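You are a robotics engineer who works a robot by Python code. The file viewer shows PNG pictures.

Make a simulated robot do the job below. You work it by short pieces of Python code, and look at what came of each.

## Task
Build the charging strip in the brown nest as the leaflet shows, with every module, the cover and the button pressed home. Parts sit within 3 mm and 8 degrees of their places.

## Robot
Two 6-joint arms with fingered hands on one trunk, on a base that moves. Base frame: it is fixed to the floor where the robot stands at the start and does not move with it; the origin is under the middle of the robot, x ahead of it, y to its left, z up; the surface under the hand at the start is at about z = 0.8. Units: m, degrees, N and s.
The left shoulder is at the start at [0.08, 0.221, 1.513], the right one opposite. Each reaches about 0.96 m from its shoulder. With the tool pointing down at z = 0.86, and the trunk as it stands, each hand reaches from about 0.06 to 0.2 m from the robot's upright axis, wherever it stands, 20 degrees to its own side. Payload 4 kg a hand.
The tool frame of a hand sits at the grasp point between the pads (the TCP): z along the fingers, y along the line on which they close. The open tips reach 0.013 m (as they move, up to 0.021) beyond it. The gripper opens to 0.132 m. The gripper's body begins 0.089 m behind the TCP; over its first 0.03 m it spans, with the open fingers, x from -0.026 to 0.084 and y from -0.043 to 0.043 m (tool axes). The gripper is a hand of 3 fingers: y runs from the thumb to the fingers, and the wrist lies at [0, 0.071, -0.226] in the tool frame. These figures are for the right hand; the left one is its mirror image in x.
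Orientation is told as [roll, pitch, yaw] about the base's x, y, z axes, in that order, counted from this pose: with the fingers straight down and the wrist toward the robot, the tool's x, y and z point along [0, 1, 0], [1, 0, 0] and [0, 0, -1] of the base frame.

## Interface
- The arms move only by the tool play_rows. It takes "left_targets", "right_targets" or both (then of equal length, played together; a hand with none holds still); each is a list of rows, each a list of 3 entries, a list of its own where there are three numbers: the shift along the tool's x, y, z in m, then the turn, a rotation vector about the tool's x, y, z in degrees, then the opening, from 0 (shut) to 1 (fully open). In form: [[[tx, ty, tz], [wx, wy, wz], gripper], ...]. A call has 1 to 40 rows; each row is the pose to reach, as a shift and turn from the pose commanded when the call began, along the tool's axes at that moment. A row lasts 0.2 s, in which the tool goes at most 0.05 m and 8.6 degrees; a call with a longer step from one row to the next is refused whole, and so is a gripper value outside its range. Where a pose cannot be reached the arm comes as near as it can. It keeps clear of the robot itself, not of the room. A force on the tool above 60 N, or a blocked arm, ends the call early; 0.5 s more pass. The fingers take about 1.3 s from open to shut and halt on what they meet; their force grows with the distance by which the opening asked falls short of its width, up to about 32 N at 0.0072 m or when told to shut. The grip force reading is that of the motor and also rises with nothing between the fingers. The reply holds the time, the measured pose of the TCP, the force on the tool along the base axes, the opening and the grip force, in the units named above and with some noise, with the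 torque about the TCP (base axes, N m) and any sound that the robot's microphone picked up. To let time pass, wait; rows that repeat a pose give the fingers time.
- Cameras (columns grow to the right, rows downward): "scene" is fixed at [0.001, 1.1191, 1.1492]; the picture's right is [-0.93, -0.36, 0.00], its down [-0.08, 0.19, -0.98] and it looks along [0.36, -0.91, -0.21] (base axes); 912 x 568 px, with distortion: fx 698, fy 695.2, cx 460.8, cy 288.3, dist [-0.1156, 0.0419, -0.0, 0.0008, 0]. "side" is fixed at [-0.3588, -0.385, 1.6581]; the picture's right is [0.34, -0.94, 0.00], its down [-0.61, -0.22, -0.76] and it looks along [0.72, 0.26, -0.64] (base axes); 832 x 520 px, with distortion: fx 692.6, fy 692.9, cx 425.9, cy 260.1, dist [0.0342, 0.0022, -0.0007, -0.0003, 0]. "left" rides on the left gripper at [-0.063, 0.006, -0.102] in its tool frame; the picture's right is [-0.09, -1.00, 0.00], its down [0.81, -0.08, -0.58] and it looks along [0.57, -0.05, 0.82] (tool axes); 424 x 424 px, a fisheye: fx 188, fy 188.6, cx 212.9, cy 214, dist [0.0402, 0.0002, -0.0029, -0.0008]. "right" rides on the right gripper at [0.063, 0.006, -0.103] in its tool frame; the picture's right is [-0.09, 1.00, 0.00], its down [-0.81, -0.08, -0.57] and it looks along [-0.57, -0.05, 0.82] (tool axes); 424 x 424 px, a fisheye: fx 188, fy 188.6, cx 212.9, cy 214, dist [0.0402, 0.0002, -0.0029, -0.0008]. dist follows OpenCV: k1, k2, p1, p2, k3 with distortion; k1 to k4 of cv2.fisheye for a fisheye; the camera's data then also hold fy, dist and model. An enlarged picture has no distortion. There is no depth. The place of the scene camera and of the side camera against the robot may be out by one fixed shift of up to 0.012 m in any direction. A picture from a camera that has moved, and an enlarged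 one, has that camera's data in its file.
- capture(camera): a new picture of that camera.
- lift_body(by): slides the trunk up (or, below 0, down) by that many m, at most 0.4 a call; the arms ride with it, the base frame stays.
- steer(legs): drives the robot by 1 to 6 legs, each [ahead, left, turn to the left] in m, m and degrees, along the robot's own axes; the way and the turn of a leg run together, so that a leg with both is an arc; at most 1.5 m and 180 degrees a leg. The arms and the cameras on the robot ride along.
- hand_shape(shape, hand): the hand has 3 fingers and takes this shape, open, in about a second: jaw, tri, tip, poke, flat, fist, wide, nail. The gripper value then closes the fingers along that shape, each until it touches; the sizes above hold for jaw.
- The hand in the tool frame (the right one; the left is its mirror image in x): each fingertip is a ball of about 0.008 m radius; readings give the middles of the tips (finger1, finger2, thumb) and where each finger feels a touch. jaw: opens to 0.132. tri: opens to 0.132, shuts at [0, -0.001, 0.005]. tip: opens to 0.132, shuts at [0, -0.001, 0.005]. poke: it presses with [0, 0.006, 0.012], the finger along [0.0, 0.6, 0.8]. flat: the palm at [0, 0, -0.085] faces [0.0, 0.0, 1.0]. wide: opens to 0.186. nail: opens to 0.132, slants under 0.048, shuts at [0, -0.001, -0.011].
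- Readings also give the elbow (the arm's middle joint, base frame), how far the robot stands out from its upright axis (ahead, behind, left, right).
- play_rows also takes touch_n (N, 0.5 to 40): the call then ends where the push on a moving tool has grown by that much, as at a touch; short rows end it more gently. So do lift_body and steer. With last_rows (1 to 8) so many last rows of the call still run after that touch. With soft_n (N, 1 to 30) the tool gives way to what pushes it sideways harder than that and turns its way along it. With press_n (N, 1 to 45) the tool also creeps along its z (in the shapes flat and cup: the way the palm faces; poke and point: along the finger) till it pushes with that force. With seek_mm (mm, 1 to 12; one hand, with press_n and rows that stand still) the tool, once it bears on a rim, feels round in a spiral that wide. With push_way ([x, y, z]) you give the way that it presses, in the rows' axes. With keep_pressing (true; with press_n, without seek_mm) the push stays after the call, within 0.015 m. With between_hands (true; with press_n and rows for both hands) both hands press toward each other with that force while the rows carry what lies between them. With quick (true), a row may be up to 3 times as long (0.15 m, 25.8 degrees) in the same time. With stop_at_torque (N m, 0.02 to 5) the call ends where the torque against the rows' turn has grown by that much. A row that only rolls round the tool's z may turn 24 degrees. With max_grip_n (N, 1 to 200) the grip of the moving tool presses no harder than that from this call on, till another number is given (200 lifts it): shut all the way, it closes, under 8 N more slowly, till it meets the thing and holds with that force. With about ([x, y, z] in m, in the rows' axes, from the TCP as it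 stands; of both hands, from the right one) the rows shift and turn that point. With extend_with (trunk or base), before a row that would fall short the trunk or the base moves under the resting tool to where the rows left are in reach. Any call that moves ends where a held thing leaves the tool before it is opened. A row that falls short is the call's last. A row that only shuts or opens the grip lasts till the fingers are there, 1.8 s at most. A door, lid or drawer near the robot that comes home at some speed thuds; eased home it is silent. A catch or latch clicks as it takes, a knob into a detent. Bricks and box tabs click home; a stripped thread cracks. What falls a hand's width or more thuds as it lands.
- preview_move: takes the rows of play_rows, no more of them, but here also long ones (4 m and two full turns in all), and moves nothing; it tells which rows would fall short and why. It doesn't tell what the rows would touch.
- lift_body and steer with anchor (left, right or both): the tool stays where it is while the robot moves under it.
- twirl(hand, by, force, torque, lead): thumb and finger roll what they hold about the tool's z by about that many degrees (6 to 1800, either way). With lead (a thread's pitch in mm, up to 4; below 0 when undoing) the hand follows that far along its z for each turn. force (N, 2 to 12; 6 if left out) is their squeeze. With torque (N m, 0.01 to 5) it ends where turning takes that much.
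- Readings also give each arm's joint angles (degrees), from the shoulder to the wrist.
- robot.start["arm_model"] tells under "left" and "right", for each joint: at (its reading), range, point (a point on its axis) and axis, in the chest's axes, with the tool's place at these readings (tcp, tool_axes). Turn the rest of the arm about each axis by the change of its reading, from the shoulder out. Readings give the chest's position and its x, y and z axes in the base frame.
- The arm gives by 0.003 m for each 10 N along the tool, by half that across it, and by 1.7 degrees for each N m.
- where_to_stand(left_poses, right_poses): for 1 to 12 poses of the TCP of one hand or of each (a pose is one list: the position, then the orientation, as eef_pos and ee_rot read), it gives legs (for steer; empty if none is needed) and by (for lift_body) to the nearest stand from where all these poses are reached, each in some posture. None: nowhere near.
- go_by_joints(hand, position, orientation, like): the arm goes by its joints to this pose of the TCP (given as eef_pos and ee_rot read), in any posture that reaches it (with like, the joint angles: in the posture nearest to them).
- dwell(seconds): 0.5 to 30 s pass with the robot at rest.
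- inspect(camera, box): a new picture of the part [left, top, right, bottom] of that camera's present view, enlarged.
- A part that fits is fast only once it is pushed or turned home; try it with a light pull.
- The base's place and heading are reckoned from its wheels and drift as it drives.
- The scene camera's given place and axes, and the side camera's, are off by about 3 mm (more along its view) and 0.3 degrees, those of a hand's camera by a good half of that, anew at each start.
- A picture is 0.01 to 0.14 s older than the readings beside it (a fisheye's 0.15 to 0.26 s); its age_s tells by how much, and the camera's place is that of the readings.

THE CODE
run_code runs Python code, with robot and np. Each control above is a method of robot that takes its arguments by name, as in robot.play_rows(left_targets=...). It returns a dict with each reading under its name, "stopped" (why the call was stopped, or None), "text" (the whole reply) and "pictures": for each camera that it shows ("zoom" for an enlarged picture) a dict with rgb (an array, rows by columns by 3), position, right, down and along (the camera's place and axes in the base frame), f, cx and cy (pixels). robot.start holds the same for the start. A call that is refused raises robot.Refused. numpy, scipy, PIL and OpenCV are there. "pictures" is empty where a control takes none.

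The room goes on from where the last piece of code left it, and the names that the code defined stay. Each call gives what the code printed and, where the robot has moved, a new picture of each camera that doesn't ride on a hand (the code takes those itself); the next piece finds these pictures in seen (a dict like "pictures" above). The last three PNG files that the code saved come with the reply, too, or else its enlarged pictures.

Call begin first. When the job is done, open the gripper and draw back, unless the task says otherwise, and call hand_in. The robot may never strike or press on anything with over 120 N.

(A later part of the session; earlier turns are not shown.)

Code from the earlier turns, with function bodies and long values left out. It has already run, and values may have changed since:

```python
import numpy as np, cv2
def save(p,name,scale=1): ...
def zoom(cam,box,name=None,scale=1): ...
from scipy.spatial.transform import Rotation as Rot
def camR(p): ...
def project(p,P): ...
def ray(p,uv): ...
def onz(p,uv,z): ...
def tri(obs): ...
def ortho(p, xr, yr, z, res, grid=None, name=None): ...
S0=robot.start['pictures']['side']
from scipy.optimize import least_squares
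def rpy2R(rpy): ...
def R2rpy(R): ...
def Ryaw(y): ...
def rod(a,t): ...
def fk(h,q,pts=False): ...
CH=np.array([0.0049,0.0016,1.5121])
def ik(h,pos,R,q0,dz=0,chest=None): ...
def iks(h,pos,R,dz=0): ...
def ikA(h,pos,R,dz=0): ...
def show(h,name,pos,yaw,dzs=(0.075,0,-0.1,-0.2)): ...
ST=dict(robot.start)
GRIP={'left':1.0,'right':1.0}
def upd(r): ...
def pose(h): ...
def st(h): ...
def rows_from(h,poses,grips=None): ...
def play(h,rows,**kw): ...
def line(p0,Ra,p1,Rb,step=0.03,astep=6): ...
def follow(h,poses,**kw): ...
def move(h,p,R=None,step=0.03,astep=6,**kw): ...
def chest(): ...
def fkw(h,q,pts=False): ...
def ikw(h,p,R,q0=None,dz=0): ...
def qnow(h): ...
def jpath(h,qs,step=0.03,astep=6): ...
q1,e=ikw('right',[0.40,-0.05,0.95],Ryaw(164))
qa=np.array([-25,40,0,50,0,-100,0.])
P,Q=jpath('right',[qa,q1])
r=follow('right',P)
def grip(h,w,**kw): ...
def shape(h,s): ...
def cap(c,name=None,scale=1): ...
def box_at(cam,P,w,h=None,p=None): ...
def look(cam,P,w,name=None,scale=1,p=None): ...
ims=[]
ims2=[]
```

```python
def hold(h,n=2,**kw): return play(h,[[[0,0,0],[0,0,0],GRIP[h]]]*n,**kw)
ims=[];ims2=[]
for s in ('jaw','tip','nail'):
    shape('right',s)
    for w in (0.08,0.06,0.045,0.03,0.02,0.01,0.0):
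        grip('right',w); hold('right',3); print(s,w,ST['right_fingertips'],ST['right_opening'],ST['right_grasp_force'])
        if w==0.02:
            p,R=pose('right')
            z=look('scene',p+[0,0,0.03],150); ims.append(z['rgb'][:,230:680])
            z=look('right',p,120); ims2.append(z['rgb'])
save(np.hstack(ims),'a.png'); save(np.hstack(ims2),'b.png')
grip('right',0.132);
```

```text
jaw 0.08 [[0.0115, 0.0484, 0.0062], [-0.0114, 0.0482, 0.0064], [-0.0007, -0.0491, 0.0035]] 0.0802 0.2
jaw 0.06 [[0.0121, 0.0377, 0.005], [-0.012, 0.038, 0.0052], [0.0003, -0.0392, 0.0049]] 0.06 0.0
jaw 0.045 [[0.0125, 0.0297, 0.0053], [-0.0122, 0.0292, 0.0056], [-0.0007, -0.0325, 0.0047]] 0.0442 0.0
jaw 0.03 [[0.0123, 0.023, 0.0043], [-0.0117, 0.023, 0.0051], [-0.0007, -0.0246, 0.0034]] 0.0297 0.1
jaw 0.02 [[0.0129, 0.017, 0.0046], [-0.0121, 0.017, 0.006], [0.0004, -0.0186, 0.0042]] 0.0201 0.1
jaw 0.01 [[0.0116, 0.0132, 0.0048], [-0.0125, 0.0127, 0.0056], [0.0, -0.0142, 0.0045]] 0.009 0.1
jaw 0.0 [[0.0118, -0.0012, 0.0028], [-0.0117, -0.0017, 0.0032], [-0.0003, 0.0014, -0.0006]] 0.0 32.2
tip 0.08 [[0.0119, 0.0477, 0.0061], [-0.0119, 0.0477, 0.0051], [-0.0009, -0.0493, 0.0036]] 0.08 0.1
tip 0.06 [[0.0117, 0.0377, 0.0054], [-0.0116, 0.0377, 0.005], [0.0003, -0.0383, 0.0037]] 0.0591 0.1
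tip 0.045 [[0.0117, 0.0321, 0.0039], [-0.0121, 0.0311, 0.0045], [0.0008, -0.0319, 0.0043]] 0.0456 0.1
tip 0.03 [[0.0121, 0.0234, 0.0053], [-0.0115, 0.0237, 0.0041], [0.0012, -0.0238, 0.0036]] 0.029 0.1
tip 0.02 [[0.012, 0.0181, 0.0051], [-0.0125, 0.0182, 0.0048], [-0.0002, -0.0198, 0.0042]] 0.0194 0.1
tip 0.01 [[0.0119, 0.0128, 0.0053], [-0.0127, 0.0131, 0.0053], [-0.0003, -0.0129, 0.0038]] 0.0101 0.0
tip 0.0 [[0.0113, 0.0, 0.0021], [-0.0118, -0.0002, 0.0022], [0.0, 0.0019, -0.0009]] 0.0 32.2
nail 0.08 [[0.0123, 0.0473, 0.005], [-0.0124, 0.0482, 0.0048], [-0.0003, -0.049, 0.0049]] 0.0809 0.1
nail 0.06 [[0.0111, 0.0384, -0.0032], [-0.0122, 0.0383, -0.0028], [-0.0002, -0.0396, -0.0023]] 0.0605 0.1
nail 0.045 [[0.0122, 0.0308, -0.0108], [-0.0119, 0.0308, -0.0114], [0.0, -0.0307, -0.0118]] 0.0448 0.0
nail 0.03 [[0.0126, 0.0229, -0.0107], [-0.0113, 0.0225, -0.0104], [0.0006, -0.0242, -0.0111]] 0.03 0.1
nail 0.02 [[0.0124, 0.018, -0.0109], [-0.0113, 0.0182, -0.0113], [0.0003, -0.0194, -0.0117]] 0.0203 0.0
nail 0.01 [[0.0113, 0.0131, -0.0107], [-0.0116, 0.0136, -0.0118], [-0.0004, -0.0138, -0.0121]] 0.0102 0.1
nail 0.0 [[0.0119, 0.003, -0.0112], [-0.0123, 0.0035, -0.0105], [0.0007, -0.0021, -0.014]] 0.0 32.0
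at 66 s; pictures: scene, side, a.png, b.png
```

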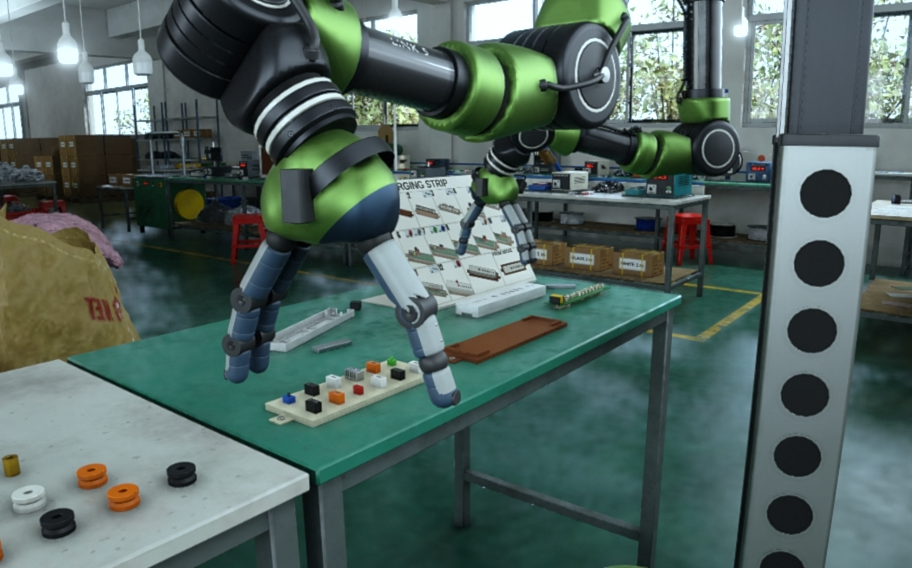

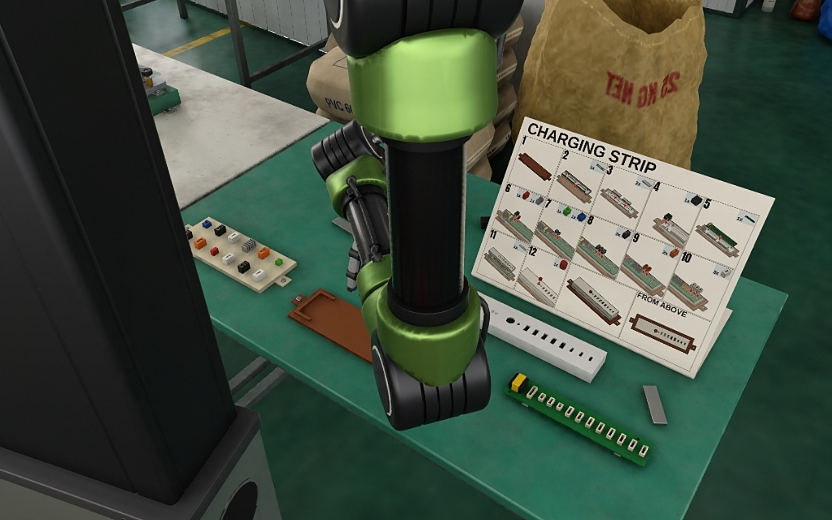

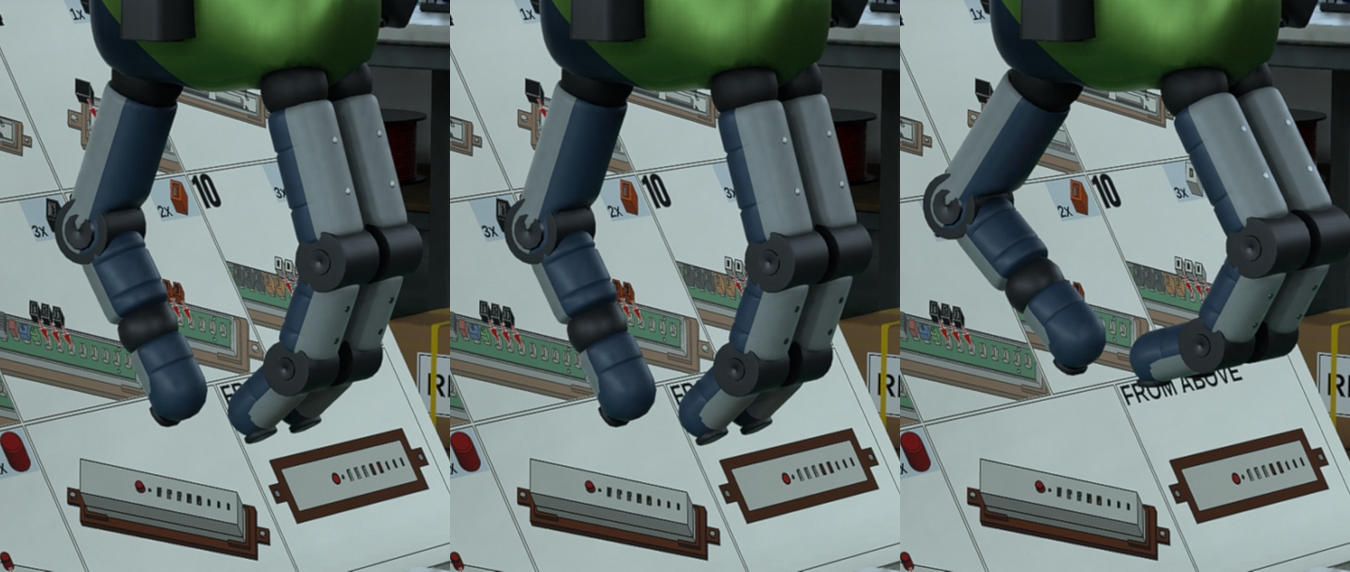

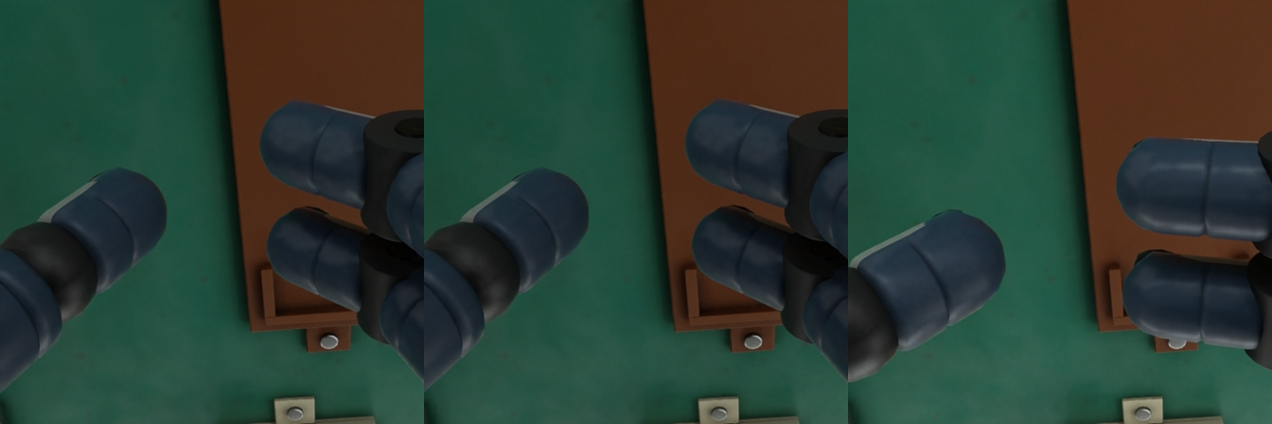

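```python
shape('right','jaw')
UU=np.array([np.cos(np.radians(-16.5)),np.sin(np.radians(-16.5)),0]); VV=np.array([-UU[1],UU[0],0]); ZZ=np.array([0,0,1.])
CAMT={}
for h in ('left','right'):
    p=cap(h); pt,Rt=pose(h); CAMT[h]=(Rt.T@(np.array(p['position'])-pt),Rt.T@camR(p)); print(h,CAMT[h])
LA=np.array([0.5908,-0.1381,0.802]); LN=-UU*np.cos(np.radians(24))+ZZ*np.sin(np.radians(24))
def handpts(h,p,R):
    sx=1 if h=='right' else -1
    L=[[x*sx,y,z] for x in(-0.028,0.028) for y in(-0.084,0.084) for z in (0.013,-0.05)]+[[x*sx,y,-0.09] for x in(-0.03,0.09) for y in(-0.045,0.045)]+[[x,0.071+y,-0.226+z] for x in (-0.06,0.06) for y in(-0.05,0.05) for z in(-0.05,0.05)]
    return p+np.array(L)@R.T
rng=np.random.default_rng(1); T=np.array([0.585,-0.25,0.87]); cand=[]
q0=qnow('right')
for i in range(400):
    R=rpy2R([0,0,0]); R=Rot.from_rotvec(np.r_[rng.uniform(-25,25,2),0],degrees=True).as_matrix()@Ryaw(rng.uniform(35,135))
    Rc=R@CAMT['right'][1]; d=Rc@np.array([rng.uniform(-.15,.15),rng.uniform(-0.1,0.2),1]); d/=np.linalg.norm(d)
    if d@LN>-0.55: continue
    c=T-d*rng.uniform(0.22,0.3); p=c-R@CAMT['right'][0]; H=handpts('right',p,R)
    if ((H-LA)@LN).min()<0.06 or H[:,2].min()<0.88: continue
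    q,e=ikw('right',p,R,[-10,0,0,90,-35,-85,-80])
    if e>1e-4 or abs(q[5])>108 or q[3]>125 or abs(q[6])>160 or q[5]>-25: continue
    cand.append((q,p,R))
    if len(cand)>=12: break
order=[];cur=q0
while cand:
    i=np.argmin([np.abs(c[0]-cur).max() for c in cand]); order.append(cand.pop(i)); cur=order[-1][0]
for q,p,R in order: print(q.round(0),p,R2rpy(R).round(0))
P,Q=jpath('right',[o[0] for o in order]); print(min(((handpts('right',p,R)-LA)@LN).min() for p,R in P),min(handpts('right',p,R)[:,2].min() for p,R in P))
```

```text
left (array([-0.0631,  0.0074, -0.1017]), array([[-0.0934,  0.816 ,  0.5704],
       [-0.9956, -0.0763, -0.0538],
       [-0.0004, -0.573 ,  0.8196]]))
right (array([ 0.0626,  0.008 , -0.102 ]), array([[-0.0937, -0.8152, -0.5716],
       [ 0.9956, -0.0767, -0.0538],
       [-0.    , -0.5741,  0.8188]]))
[ -12.    6.    0.  103.  -50.  -98. -119.] [ 0.4968 -0.2393  1.0108] [  8.   9. 116.]
[ -17.    0.    0.   99.  -57.  -94. -107.] [ 0.4732 -0.2423  0.9638] [  8.  17. 115.]
[-20. -10.   0. 111. -58. -92. -95.] [ 0.4405 -0.2319  0.9755] [ -6.  18. 109.]
[ -1. -17.   0. 116. -40. -78. -88.] [ 0.4284 -0.2819  0.9447] [-19.   2.  97.]
[   0.   -7.    0.  112.  -31.  -83. -104.] [ 0.4758 -0.2596  0.9637] [-13.  -4. 107.]
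[   1.   -1.    0.  107.  -24. -101.  -95.] [ 0.4695 -0.2312  0.9611] [ -5. -16.  91.]
[   6.   -3.    0.  113.  -20. -101. -104.] [ 0.451  -0.2484  0.9865] [ -5. -19.  95.]
[  -6.   -0.    0.  106.  -30. -103.  -71.] [ 0.4974 -0.2069  0.9644] [-13. -13.  76.]
[ -5.  -5.   0. 105. -27. -99. -69.] [ 0.4697 -0.208   0.93  ] [-12. -15.  76.]
[ -5.  -7.   0. 108. -29. -97. -67.] [ 0.4649 -0.2196  0.9336] [-15. -15.  75.]
[ -21.   -1.    0.   98.  -56. -106.  -70.] [ 0.4681 -0.2109  0.9454] [-15.  14.  83.]
[ -15.  -11.    0.  106.  -61.  -72. -117.] [ 0.464  -0.2759  0.9609] [ 11.  24. 137.]
0.06531596880061737 0.8898405748716517
at 67 s; pictures: scene, side
```

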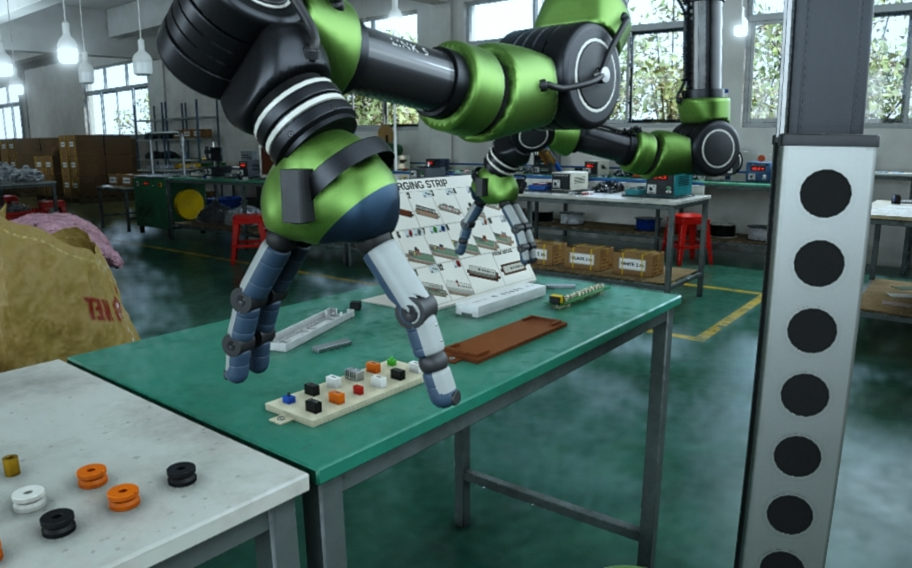

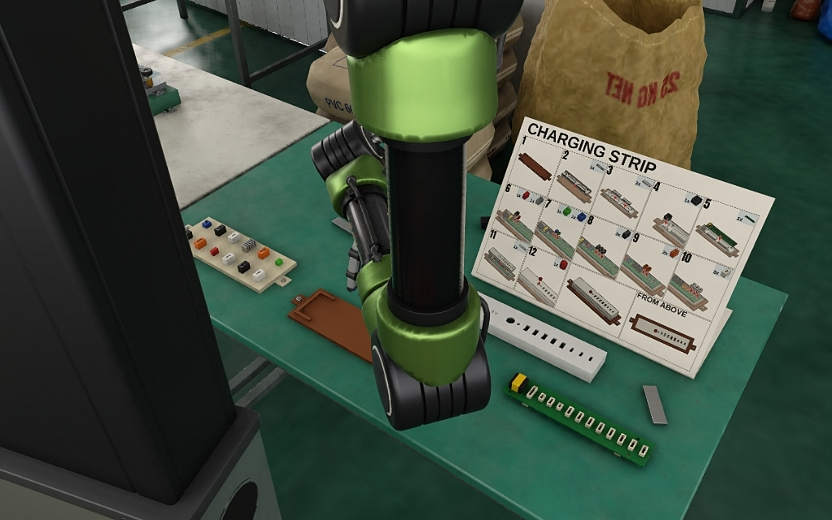

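```python
def jmove(h,*qs,**kw):
    P,Q=jpath(h,qs); return follow(h,P,**kw)
def settle(t=0.5): return upd(robot.dwell(seconds=t))
CAL=[]
for q,p,R in order:
    r=jmove('right',q)
    if r['stopped']: break
    settle(0.8); f=cap('right'); z=look('right',T,130,p=f); z['tcp']=pose('right'); CAL.append((f,z))
    pt,Rt=pose('right'); print((Rt.T@(f['position']-pt)*1000).round(2),Rot.from_matrix(CAMT['right'][1].T@Rt.T@camR(f)).as_rotvec(degrees=True).round(2),np.abs(z['position']-f['position']).max())
save(np.vstack([np.hstack([c[1]['rgb'] for c in CAL[i:i+4]]) for i in (0,4,8)]),'a.png',0.8)
```

```text
[  63.32    6.28 -101.53] [-0.08  0.06 -0.  ] 0.0
[  62.46    6.54 -101.94] [ 0.09  0.04 -0.02] 0.0
[  63.27    6.39 -101.21] [ 0.01 -0.06  0.2 ] 0.0
[  60.93    6.02 -103.8 ] [-0.05 -0.01 -0.05] 0.0
[  63.26    6.04 -102.41] [-0.07  0.03 -0.04] 0.0
[  61.64    7.98 -103.12] [-0.15 -0.08 -0.08] 0.0
[  61.9     6.03 -103.07] [-0.15 -0.01 -0.18] 0.0
[  63.5     7.26 -102.08] [-0.1   0.13 -0.1 ] 0.0
[  63.37    5.77 -101.88] [-0.19 -0.03 -0.03] 0.0
[  64.93    6.13 -101.01] [-0.07 -0.01  0.04] 0.0
[  62.44    4.19 -103.69] [-0.09  0.03  0.02] 0.0
[  63.38    6.03 -102.44] [-0.11  0.05 -0.21] 0.0
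at 91 s; pictures: scene, side, a.png
```

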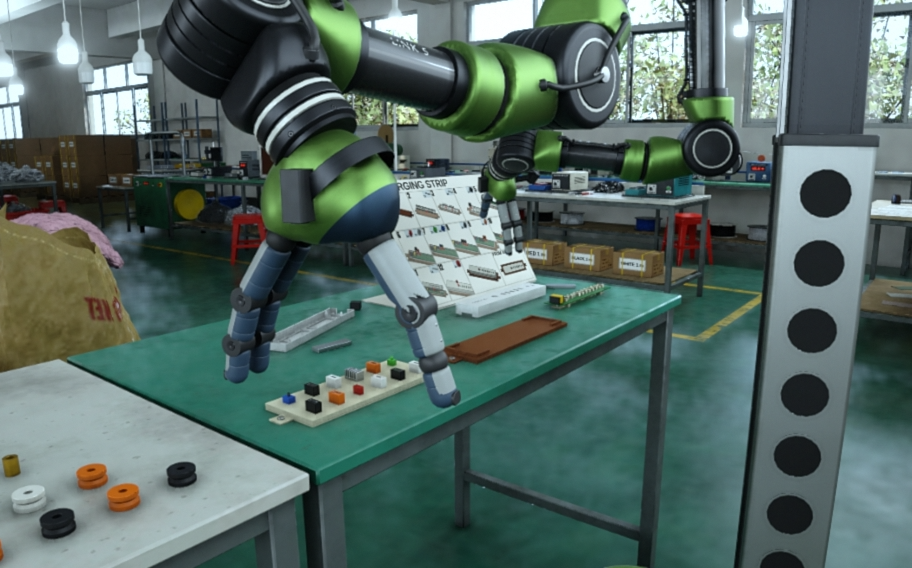

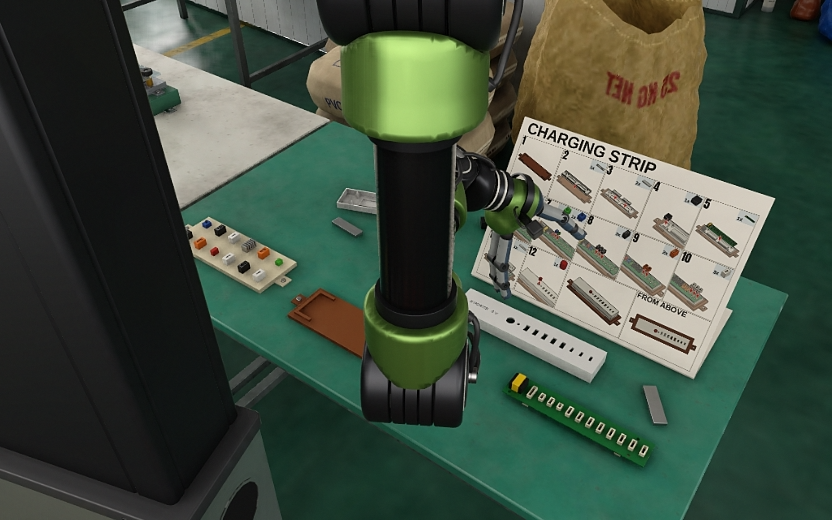

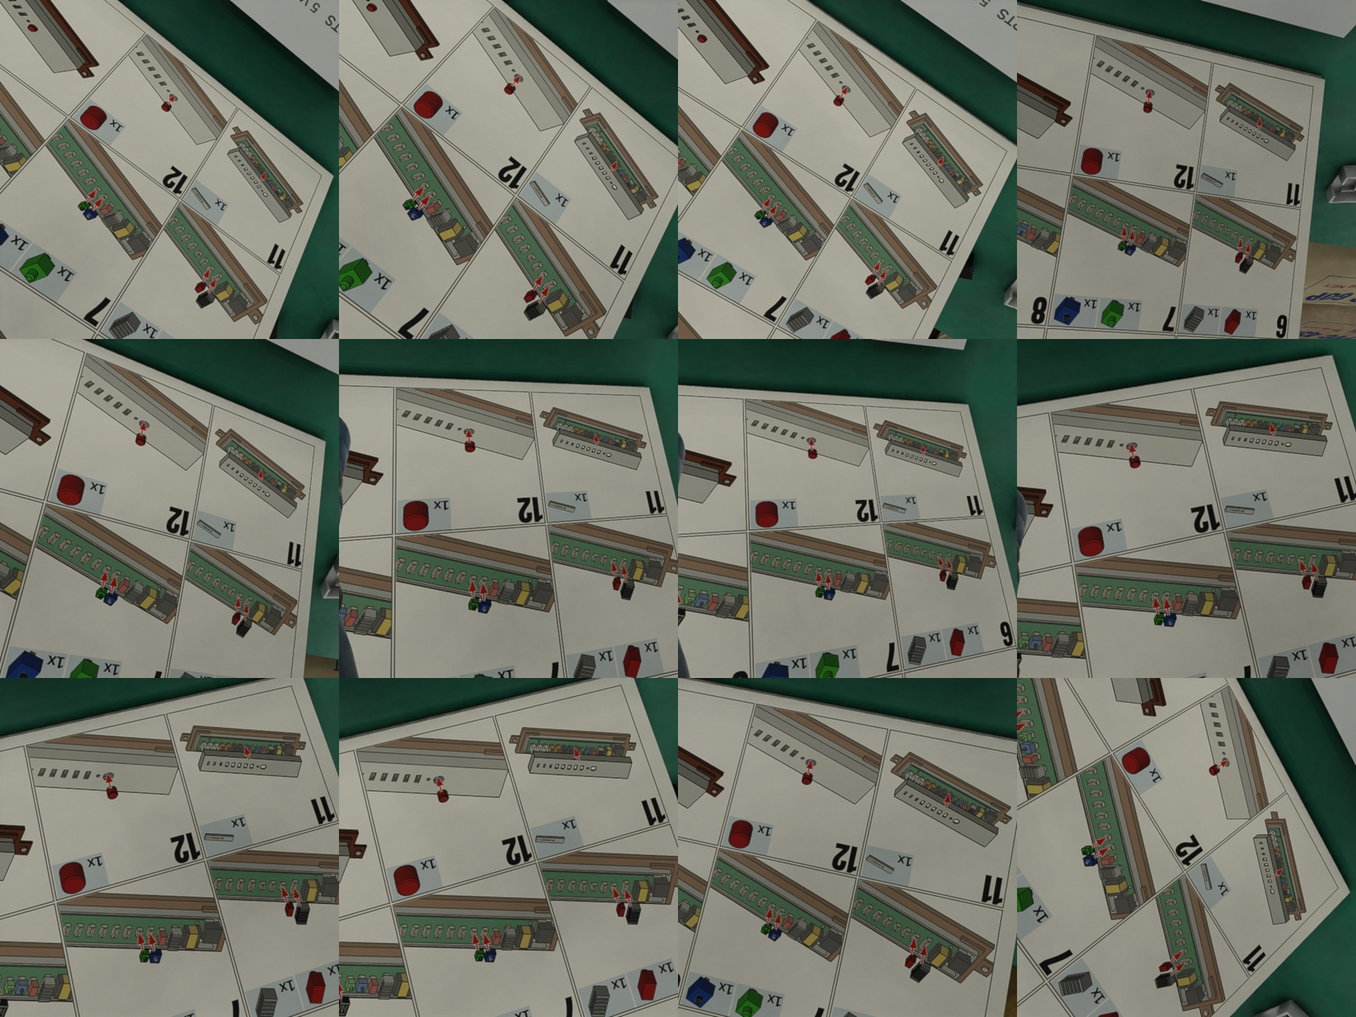

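```python
def gray(p): return cv2.cvtColor(np.asarray(p['rgb']).astype('uint8'),cv2.COLOR_RGB2GRAY)
def planar_tracks(Z,ref=0):
    sift=cv2.SIFT_create(contrastThreshold=0.02); G=[gray(z) for z in Z]
    F=[sift.detectAndCompute(cv2.resize(g,None,fx=2,fy=2,interpolation=cv2.INTER_CUBIC),None) for g in G]; Hs=[]
    for i in range(len(Z)):
        if i==ref: Hs.append(np.eye(3)); continue
        m=[a for a,b in cv2.BFMatcher().knnMatch(F[ref][1],F[i][1],k=2) if a.distance<0.75*b.distance]
        A=np.float32([F[ref][0][a.queryIdx].pt for a in m])/2-0.25; B=np.float32([F[i][0][a.trainIdx].pt for a in m])/2-0.25
        H,inl=cv2.findHomography(A,B,cv2.RANSAC,1.0); Hs.append(H)
    pts=cv2.goodFeaturesToTrack(G[ref],300,0.05,10)[:,0]; obs=[]
    hh,ww=G[ref].shape
    for i,H in enumerate(Hs):
        w=cv2.warpPerspective(G[i],H,(ww,hh),flags=cv2.INTER_CUBIC|cv2.WARP_INVERSE_MAP).astype('float32')
        v=cv2.warpPerspective(np.ones_like(G[i]),H,(ww,hh),flags=cv2.INTER_NEAREST|cv2.WARP_INVERSE_MAP); v=cv2.erode(v,np.ones((19,19)),borderValue=0)
        w=np.clip((w-w[v>0].mean())*(G[ref][v>0].std()/w[v>0].std())+G[ref][v>0].mean(),0,255).astype('uint8')
        p1,s,er=cv2.calcOpticalFlowPyrLK(G[ref],w,pts.copy(),None,winSize=(15,15),maxLevel=0)
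        ok=(s[:,0]>0)&(np.linalg.norm(p1-pts,axis=1)<0.8)&(v[pts[:,1].astype(int),pts[:,0].astype(int)]>0)
        obs.append((ok,cv2.perspectiveTransform(p1[None].astype('float64'),H)[0]))
    return pts,obs
def withpose(p,c,R):
    q=dict(p); q['position']=c; q['right'],q['down'],q['along']=R[:,0],R[:,1],R[:,2]; return q
Z=[c[1] for c in CAL]; pts,obs=planar_tracks(Z,4); print([o[0].sum() for o in obs])
def onplane(p,uv,n,d):
    v=ray(p,uv); o=np.array(p['position']); return o+v*((d-o@n)/(v@n))[:,None]
def calib(Z,pts,obs,ref,base,free=False):
    def cams(x):
        out=[]
        for i,z in enumerate(Z):
            c,R=base(z); y=x[:6] if not free else x[9+6*i:15+6*i]
            out.append(withpose(z,c+R@y[:3]*1e-3,R@Rot.from_rotvec(y[3:],degrees=True).as_matrix()))
        return out
    def f(x):
        C=cams(x); n=Rot.from_rotvec([x[6],x[7],0],degrees=True).apply(LN); d=n@LA+x[8]*1e-3
        Ps=np.array([onplane(c,o[1],n,d) for c,o in zip(C,obs)]); W=np.array([o[0] for o in obs])[...,None]
        M=(Ps*W).sum(0)/np.maximum(W.sum(0),1); 
        r=np.concatenate([(project(c,M)-o[1])[o[0]].ravel() for c,o in zip(C,obs)])
        return np.r_[r,x[:6]*0.01,x[9:]*0.02] 
    s=least_squares(f,np.zeros(9+(6*len(Z) if free else 0)),max_nfev=25); return s,cams(s.x)
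bcam=lambda z:(np.array(z['position']),camR(z))
mt=np.array([0.063,0.006,-0.1025])
btcp=lambda z:(z['tcp'][0]+z['tcp'][1]@mt,z['tcp'][1]@CAMT['right'][1])
for nm,b in(('cam',bcam),('tcp',btcp)):
    s,C=calib(Z,pts,obs,4,b); print(nm,s.x,'rms px',np.sqrt(np.mean(s.fun**2)))
s,CF=calib(Z,pts,obs,4,bcam,True); print('free rms',np.sqrt(np.mean(s.fun**2))); print(s.x[9:].reshape(-1,6).round(2))
```

```text
[np.int64(155), np.int64(144), np.int64(156), np.int64(158), np.int64(160), np.int64(144), np.int64(158), np.int64(137), np.int64(136), np.int64(138), np.int64(155), np.int64(145)]
cam [-1.529   3.7024  1.3034  0.788   0.6964  0.6397  2.6205  5.9852 20.6853] rms px 1.2786345914627562
tcp [ 1.1729 -0.7146  4.1335 -0.2222  0.2385  0.8029  1.1795  6.4033 17.662 ] rms px 1.5908296447414247
free rms 0.043273302333151235
[[ 1.23 -0.33 -0.07  0.25  0.06 -0.2 ]
 [-0.35 -1.15 -0.16  0.04  0.12 -0.18]
 [ 0.11 -0.02 -0.64  0.17  0.33 -0.26]
 [-0.59 -0.97 -0.22  0.21  0.14 -0.16]
 [ 0.59  0.35  0.69  0.24  0.14 -0.11]
 [-0.32 -0.64 -0.47  0.31  0.08 -0.08]
 [ 0.53 -0.3  -0.07  0.31  0.01 -0.03]
 [ 0.5   1.47  0.34  0.25 -0.12 -0.2 ]
 [-0.09  0.48 -0.01  0.25 -0.05 -0.08]
 [ 0.92  1.57  0.32  0.24 -0.03 -0.21]
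 [ 0.91  0.03  0.85  0.17  0.08 -0.27]
 [-0.15 -1.36  0.25  0.08  0.22 -0.07]]
at 91 s; pictures: none, as the robot has not moved
```

```python
n_=Rot.from_rotvec([s.x[6],s.x[7],0],degrees=True).apply(LN); d_=n_@LA+s.x[8]*1e-3
REFZ=CF[11]
def pnp_leaf(z):
    pts,obs=planar_tracks([REFZ,z],0); ok,uv=obs[1]; X=onplane(REFZ,pts[ok],n_,d_); c0,R0_=bcam(z)
    f=lambda x:(project(withpose(z,c0+x[:3]*1e-3,Rot.from_rotvec(x[3:],degrees=True).as_matrix()@R0_),X)-uv[ok]).ravel()
    o=least_squares(f,np.zeros(6),loss='soft_l1',f_scale=0.1); return c0+o.x[:3]*1e-3,Rot.from_rotvec(o.x[3:],degrees=True).as_matrix()@R0_
def rel(h,d,rv=(0,0,0),n=1,**kw):
    p,R=pose(h); a=R.T@np.array(d,float); b=R.T@np.array(rv,float)
    return play(h,[[(a*i/n).tolist(),(b*i/n).tolist(),GRIP[h]] for i in range(1,n+1)],**kw)
bx=box_at('right',T,130); res=[]; cum=np.zeros(3)
moves=[(0,0,0),(0,0,0),(0.5,0,0),(0.5,0,0),(0.5,0,0),(-0.5,0,0),(-0.5,0,0),(-0.5,0,0),(0,.5,0),(0,.5,0),(0,-.5,0),(0,-.5,0),(0,0,-5),(0,0,-5),(0,0,-5),(0,0,5),(0,0,10),(-20,0,0),(20,0,0),(0,20,0),(0,-20,0)]
for m in moves:
    rel('right',np.array(m)*1e-3); settle(0.6); cum+=m
    z=zoom('right',bx); c,R=pnp_leaf(z); tip=c+R@(CAMT['right'][1].T@-mt); cg,Rg=bcam(z); tipg=cg+Rg@(CAMT['right'][1].T@-mt)
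    res.append((tip,pose('right')[0],tipg,R))
    print(m,'true-cmd',((tip-res[0][0])*1e3-cum).round(2),'tcp-cmd',((res[-1][1]-res[0][1])*1e3-cum).round(2),'camgiven-cmd',((tipg-res[0][2])*1e3-cum).round(2),'rot',Rot.from_matrix(R@res[0][3].T).as_rotvec(degrees=True).round(2))
```

```text
(0, 0, 0) true-cmd [0. 0. 0.] tcp-cmd [0. 0. 0.] camgiven-cmd [0. 0. 0.] rot [0. 0. 0.]
(0, 0, 0) true-cmd [-0.03  0.02  0.  ] tcp-cmd [0. 0. 0.] camgiven-cmd [-0.1 -0.   0. ] rot [-0.01 -0.   -0.01]
(0.5, 0, 0) true-cmd [-0.51 -0.01 -0.01] tcp-cmd [-0.5  0.   0. ] camgiven-cmd [-0.6  0.   0. ] rot [ 0. -0.  0.]
(0.5, 0, 0) true-cmd [-0.02 -0.52  0.04] tcp-cmd [ 0.1 -1.2 -0.9] camgiven-cmd [-0.4   0.61  0.86] rot [ 0.01 -0.02  0.01]
(0.5, 0, 0) true-cmd [-0.53 -0.46 -0.02] tcp-cmd [-0.4 -1.2 -1. ] camgiven-cmd [-0.9   0.61  0.86] rot [ 0.   -0.01  0.01]
(-0.5, 0, 0) true-cmd [-0.02 -0.47 -0.01] tcp-cmd [ 0.1 -1.2 -0.9] camgiven-cmd [-0.4   0.61  0.86] rot [ 0.01 -0.01  0.01]
(-0.5, 0, 0) true-cmd [ 0.46 -0.46 -0.01] tcp-cmd [ 0.6 -1.2 -0.9] camgiven-cmd [0.09 0.61 0.86] rot [ 0.   -0.01  0.  ]
(-0.5, 0, 0) true-cmd [ 0.09 -0.2  -0.35] tcp-cmd [ 1.4 -0.9 -0.3] camgiven-cmd [ 0.91 -0.48  0.11] rot [0.   0.   0.01]
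(0, 0.5, 0) true-cmd [ 0.1  -0.71 -0.34] tcp-cmd [ 1.4 -1.4 -0.3] camgiven-cmd [ 1.01 -0.98  0.21] rot [ 0.   -0.01  0.01]
(0, 0.5, 0) true-cmd [ 0.14 -0.48  0.41] tcp-cmd [ 1.3 -0.8  0.1] camgiven-cmd [ 0.13 -0.02  0.96] rot [-0.01  0.01 -0.  ]
(0, -0.5, 0) true-cmd [ 0.16 -0.05  0.37] tcp-cmd [ 1.3 -0.4  0.1] camgiven-cmd [0.13 0.48 0.86] rot [ 0. -0.  0.]
(0, -0.5, 0) true-cmd [0.16 0.44 0.38] tcp-cmd [1.3 0.1 0.1] camgiven-cmd [0.13 0.98 0.85] rot [0. 0. 0.]
(0, 0, -5) true-cmd [-0.45 -0.3   0.4 ] tcp-cmd [ 0.2 -1.5  0.6] camgiven-cmd [ 0.28 -1.12  0.32] rot [-0.   -0.01 -0.01]
(0, 0, -5) true-cmd [ 0.01 -0.66  0.16] tcp-cmd [ 0.5 -0.2  0.8] camgiven-cmd [ 0.5  -1.87  0.8 ] rot [-0.01 -0.02  0.01]
(0, 0, -5) true-cmd [ 0.26 -0.89  0.03] tcp-cmd [ 1.  -1.4  0.3] camgiven-cmd [ 0.66 -0.76  0.37] rot [-0.   -0.   -0.01]
(0, 0, 5) true-cmd [-0.61 -0.64 -0.27] tcp-cmd [-1.1 -1.4 -0.4] camgiven-cmd [ 0.04 -0.18 -0.44] rot [-0. -0.  0.]
(0, 0, 10) true-cmd [-0.09 -0.19 -0.2 ] tcp-cmd [ 0.9 -1.2  0.2] camgiven-cmd [-0.04 -0.81 -0.59] rot [ 0.01 -0.01  0.01]
(-20, 0, 0) true-cmd [ 0.08 -0.34 -0.01] tcp-cmd [-0.5 -0.8 -0.2] camgiven-cmd [-0.03 -0.44  0.78] rot [-0.    0.01 -0.01]
(20, 0, 0) true-cmd [-0.32 -0.42  0.48] tcp-cmd [ 0.1 -0.5 -0.5] camgiven-cmd [ 0.39 -0.98  0.39] rot [-0.   -0.01 -0.01]
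(0, 20, 0) true-cmd [-0.31 -1.05 -0.23] tcp-cmd [ 0.6 -1.1 -0.5] camgiven-cmd [ 0.55  0.07 -0.37] rot [-0.01 -0.02  0.  ]
(0, -20, 0) true-cmd [-0.45 -0.17 -0.39] tcp-cmd [ 0.3 -1.4 -0.3] camgiven-cmd [-0.34 -0.58 -0.26] rot [-0.   -0.   -0.01]
at 114 s; pictures: scene, side, 210_zoom.png, 213_zoom.png, 216_zoom.png
```

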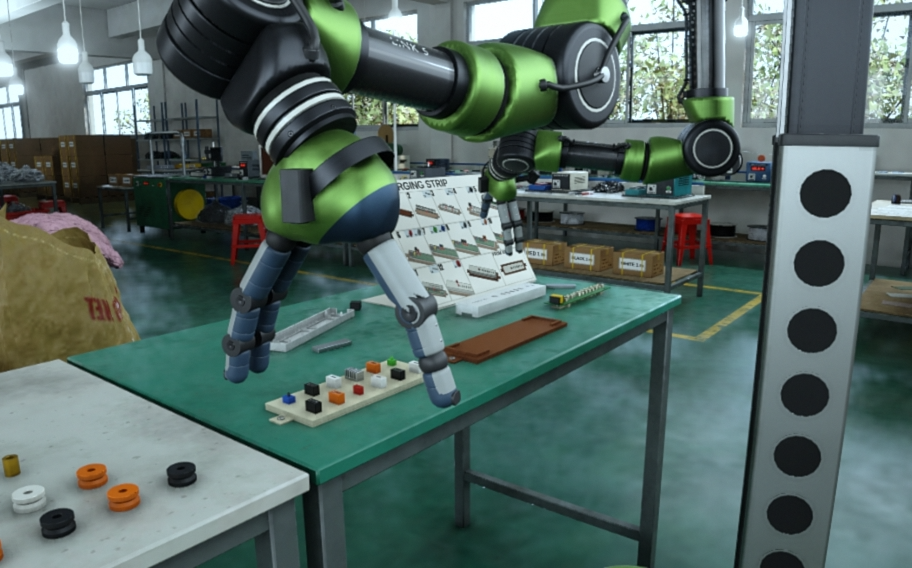

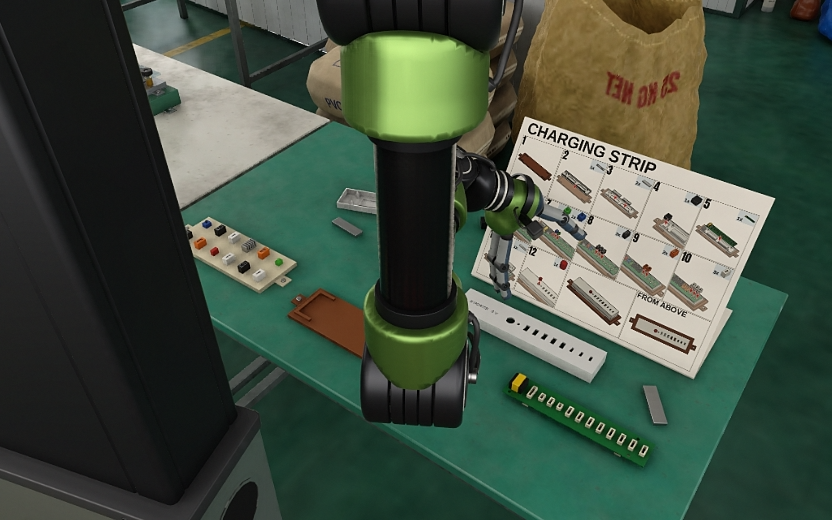

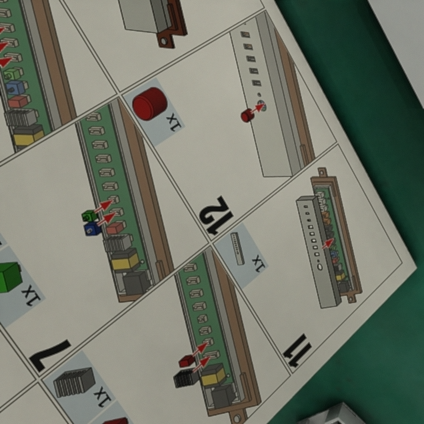

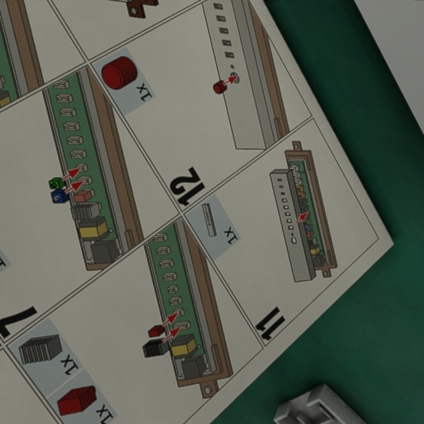

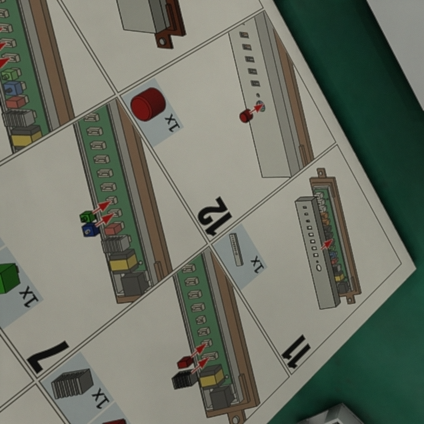

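```python
def W(u,v,z): return UU*u+VV*v+ZZ*z
def UV(P): P=np.array(P); return np.stack([P@UU,P@VV,P[...,2]],-1)
def goto(h,p,R,q0=None,chk=None):
    q,e=ikw(h,p,R,qnow(h) if q0 is None else q0)
    if e>1e-3: raise Exception('no IK %.4f %s'%(e,q))
    P,Q=jpath(h,[q]); zmin=min(handpts(h,a,b)[:,2].min() for a,b in P)
    if zmin<min(handpts(h,*pose(h))[:,2].min(),handpts(h,np.array(p),R)[:,2].min())-0.02: raise Exception('dips %.3f'%zmin)
    P[-1]=(np.array(p,float),R); return follow(h,P)
def shots(h,pts,w=90):
    f=cap(h); Zs=[]
    for P in pts:
        z=look(h,P,w,p=f); Zs.append(z)
    return dict(h=h,f=f,z=Zs,tcp=pose(h))
def mosaic(ims,n,name,scale=1):
    ims=[np.asarray(i['rgb'] if isinstance(i,dict) else i) for i in ims]
    while len(ims)%n: ims.append(np.zeros_like(ims[0]))
    save(np.vstack([np.hstack(ims[i:i+n]) for i in range(0,len(ims),n)]),name,scale)
Bc=onz(S0,(578,421),0.81); print(Bc,UV(Bc))
VB=[]
for p,yaw in ((Bc+W(0.0,0.0,0.10),74),(Bc+W(0.07,0.05,0.10),74),(Bc+W(0.07,-0.05,0.10),74),(Bc+W(0.03,0.0,0.09),115)):
    r=goto('right',p,Ryaw(yaw)); settle(0.6); VB.append(shots('right',[Bc+VV*s for s in (0.085,0.03,-0.03,-0.085)],85))
mosaic([z for v in VB[:3] for z in v['z'][::-1]],4,'a.png',0.8)
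```

```text
[ 0.315  -0.3846  0.81  ] [ 0.4112 -0.2793  0.81  ]
at 123 s; pictures: scene, side, a.png
```

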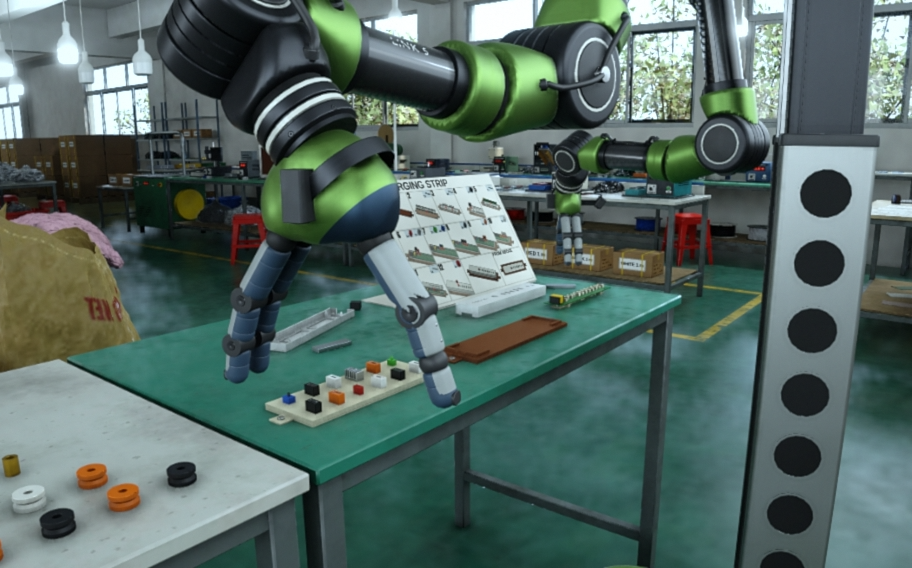

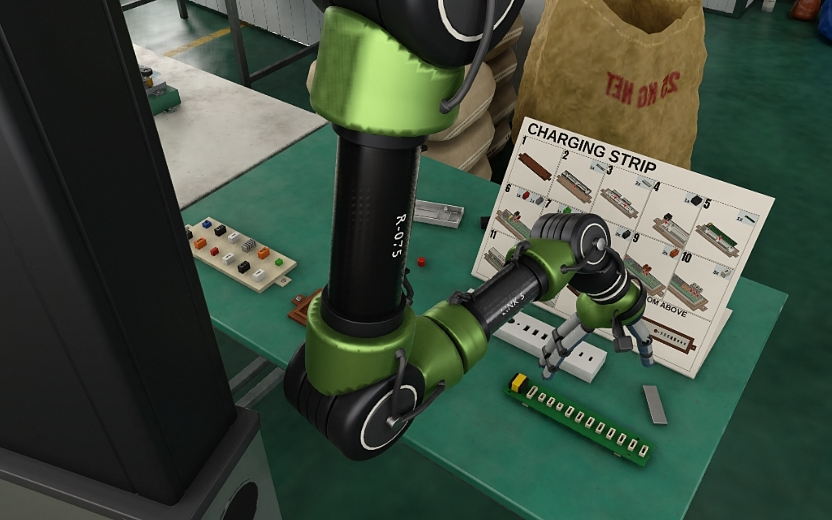

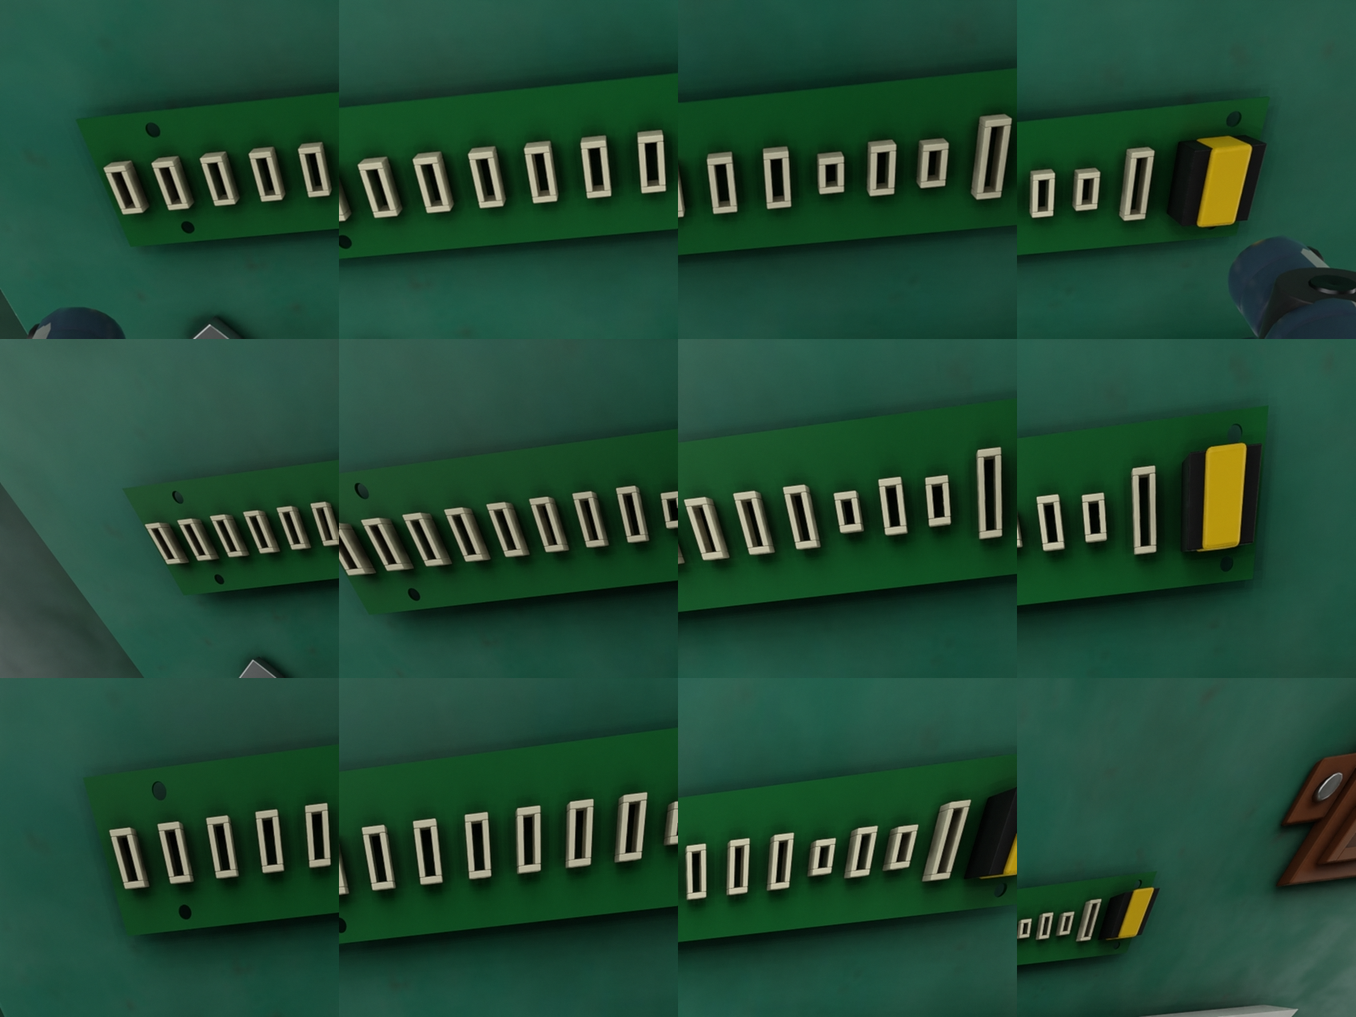

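```python
HE={'right':np.zeros(6),'left':np.zeros(6)}
def frame(c,yaw):  # X along strip towards ports end, Y away from robot; yaw = direction of Y in base frame
    a=np.radians(yaw); Y=np.array([np.cos(a),np.sin(a),0]); return (np.array(c,float),np.array([np.cross(Y,ZZ),Y,ZZ]).T)
def fw(F,P): return F[0]+np.asarray(P,float)@F[1].T*1e-3
def fo(F,P): return (np.asarray(P,float)-F[0])@F[1]*1e3
def fyaw(F): return np.degrees(np.arctan2(F[1][1,1],F[1][0,1]))
def fpert(F,x): return (F[0]+F[1]@np.array(x[:3])*1e-3,F[1]@Rot.from_rotvec(x[3:],degrees=True).as_matrix())
def gcam(g,extra=None,he=None):
    c,R=g.get('pose') or bcam(g['f'])
    if 'pose' not in g and g['h'] in HE:
        c,R=fpert((c,R),HE[g['h']] if he is None else he)
    if extra is not None: c,R=fpert((c,R),extra)
    return c,R
def tiles(g,cp=None):
    c,R=cp or gcam(g); return [withpose(z,c,R) for z in g['z']]
def oview(g,F,xr,yr,z,res,grid=None,name=None,gain=1.0):
    xs=np.arange(xr[0],xr[1],res); ys=np.arange(yr[1],yr[0],-res); X,Y=np.meshgrid(xs,ys); P=fw(F,np.stack([X,Y,np.full_like(X,z)],-1))
    im=np.zeros(X.shape+(3,),'uint8'); c,R=gcam(g)
    for t in [withpose(g['f'],c,R)]+sorted(tiles(g),key=lambda t:t['f']):
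        uv=project(t,P).astype('float32'); H_,W_=t['rgb'].shape[:2]; ok=(uv[...,0]>1)&(uv[...,0]<W_-2)&(uv[...,1]>1)&(uv[...,1]<H_-2)
        if 'dist' not in t: ok&=((P-c)@R[:,2]>0)
        w=cv2.remap(np.asarray(t['rgb']).astype('uint8'),uv[...,0],uv[...,1],cv2.INTER_CUBIC); im[ok]=w[ok]
    if gain!=1: im=(255*(im/255.)**(1/gain)).astype('uint8')
    if grid:
        ov=im.copy()
        for x in np.arange(np.ceil(xr[0]/grid)*grid,xr[1],grid):
            k=int(round((x-xr[0])/res)); cv2.line(ov,(k,0),(k,im.shape[0]),(255,255,0),1)
            for I in(im,ov): cv2.putText(I,'%g'%x,(k+2,11),0,0.38,(255,255,255),1)
        for y in np.arange(np.ceil(yr[0]/grid)*grid,yr[1],grid):
            k=int(round((yr[1]-y)/res)); cv2.line(ov,(0,k),(im.shape[1],k),(255,255,0),1)
            for I in(im,ov): cv2.putText(I,'%g'%y,(2,k-2),0,0.38,(255,255,255),1)
        im=cv2.addWeighted(im,0.75,ov,0.25,0)
    if name: save(im,name)
    return im
FB=frame([0.315,-0.3846,0.81],-12.5)
save(np.vstack([oview(g,FB,(-130,130),(-32,32),0,0.19,10) for g in VB[:3]]),'a.png')
```

```text
at 123 s; pictures: a.png
```

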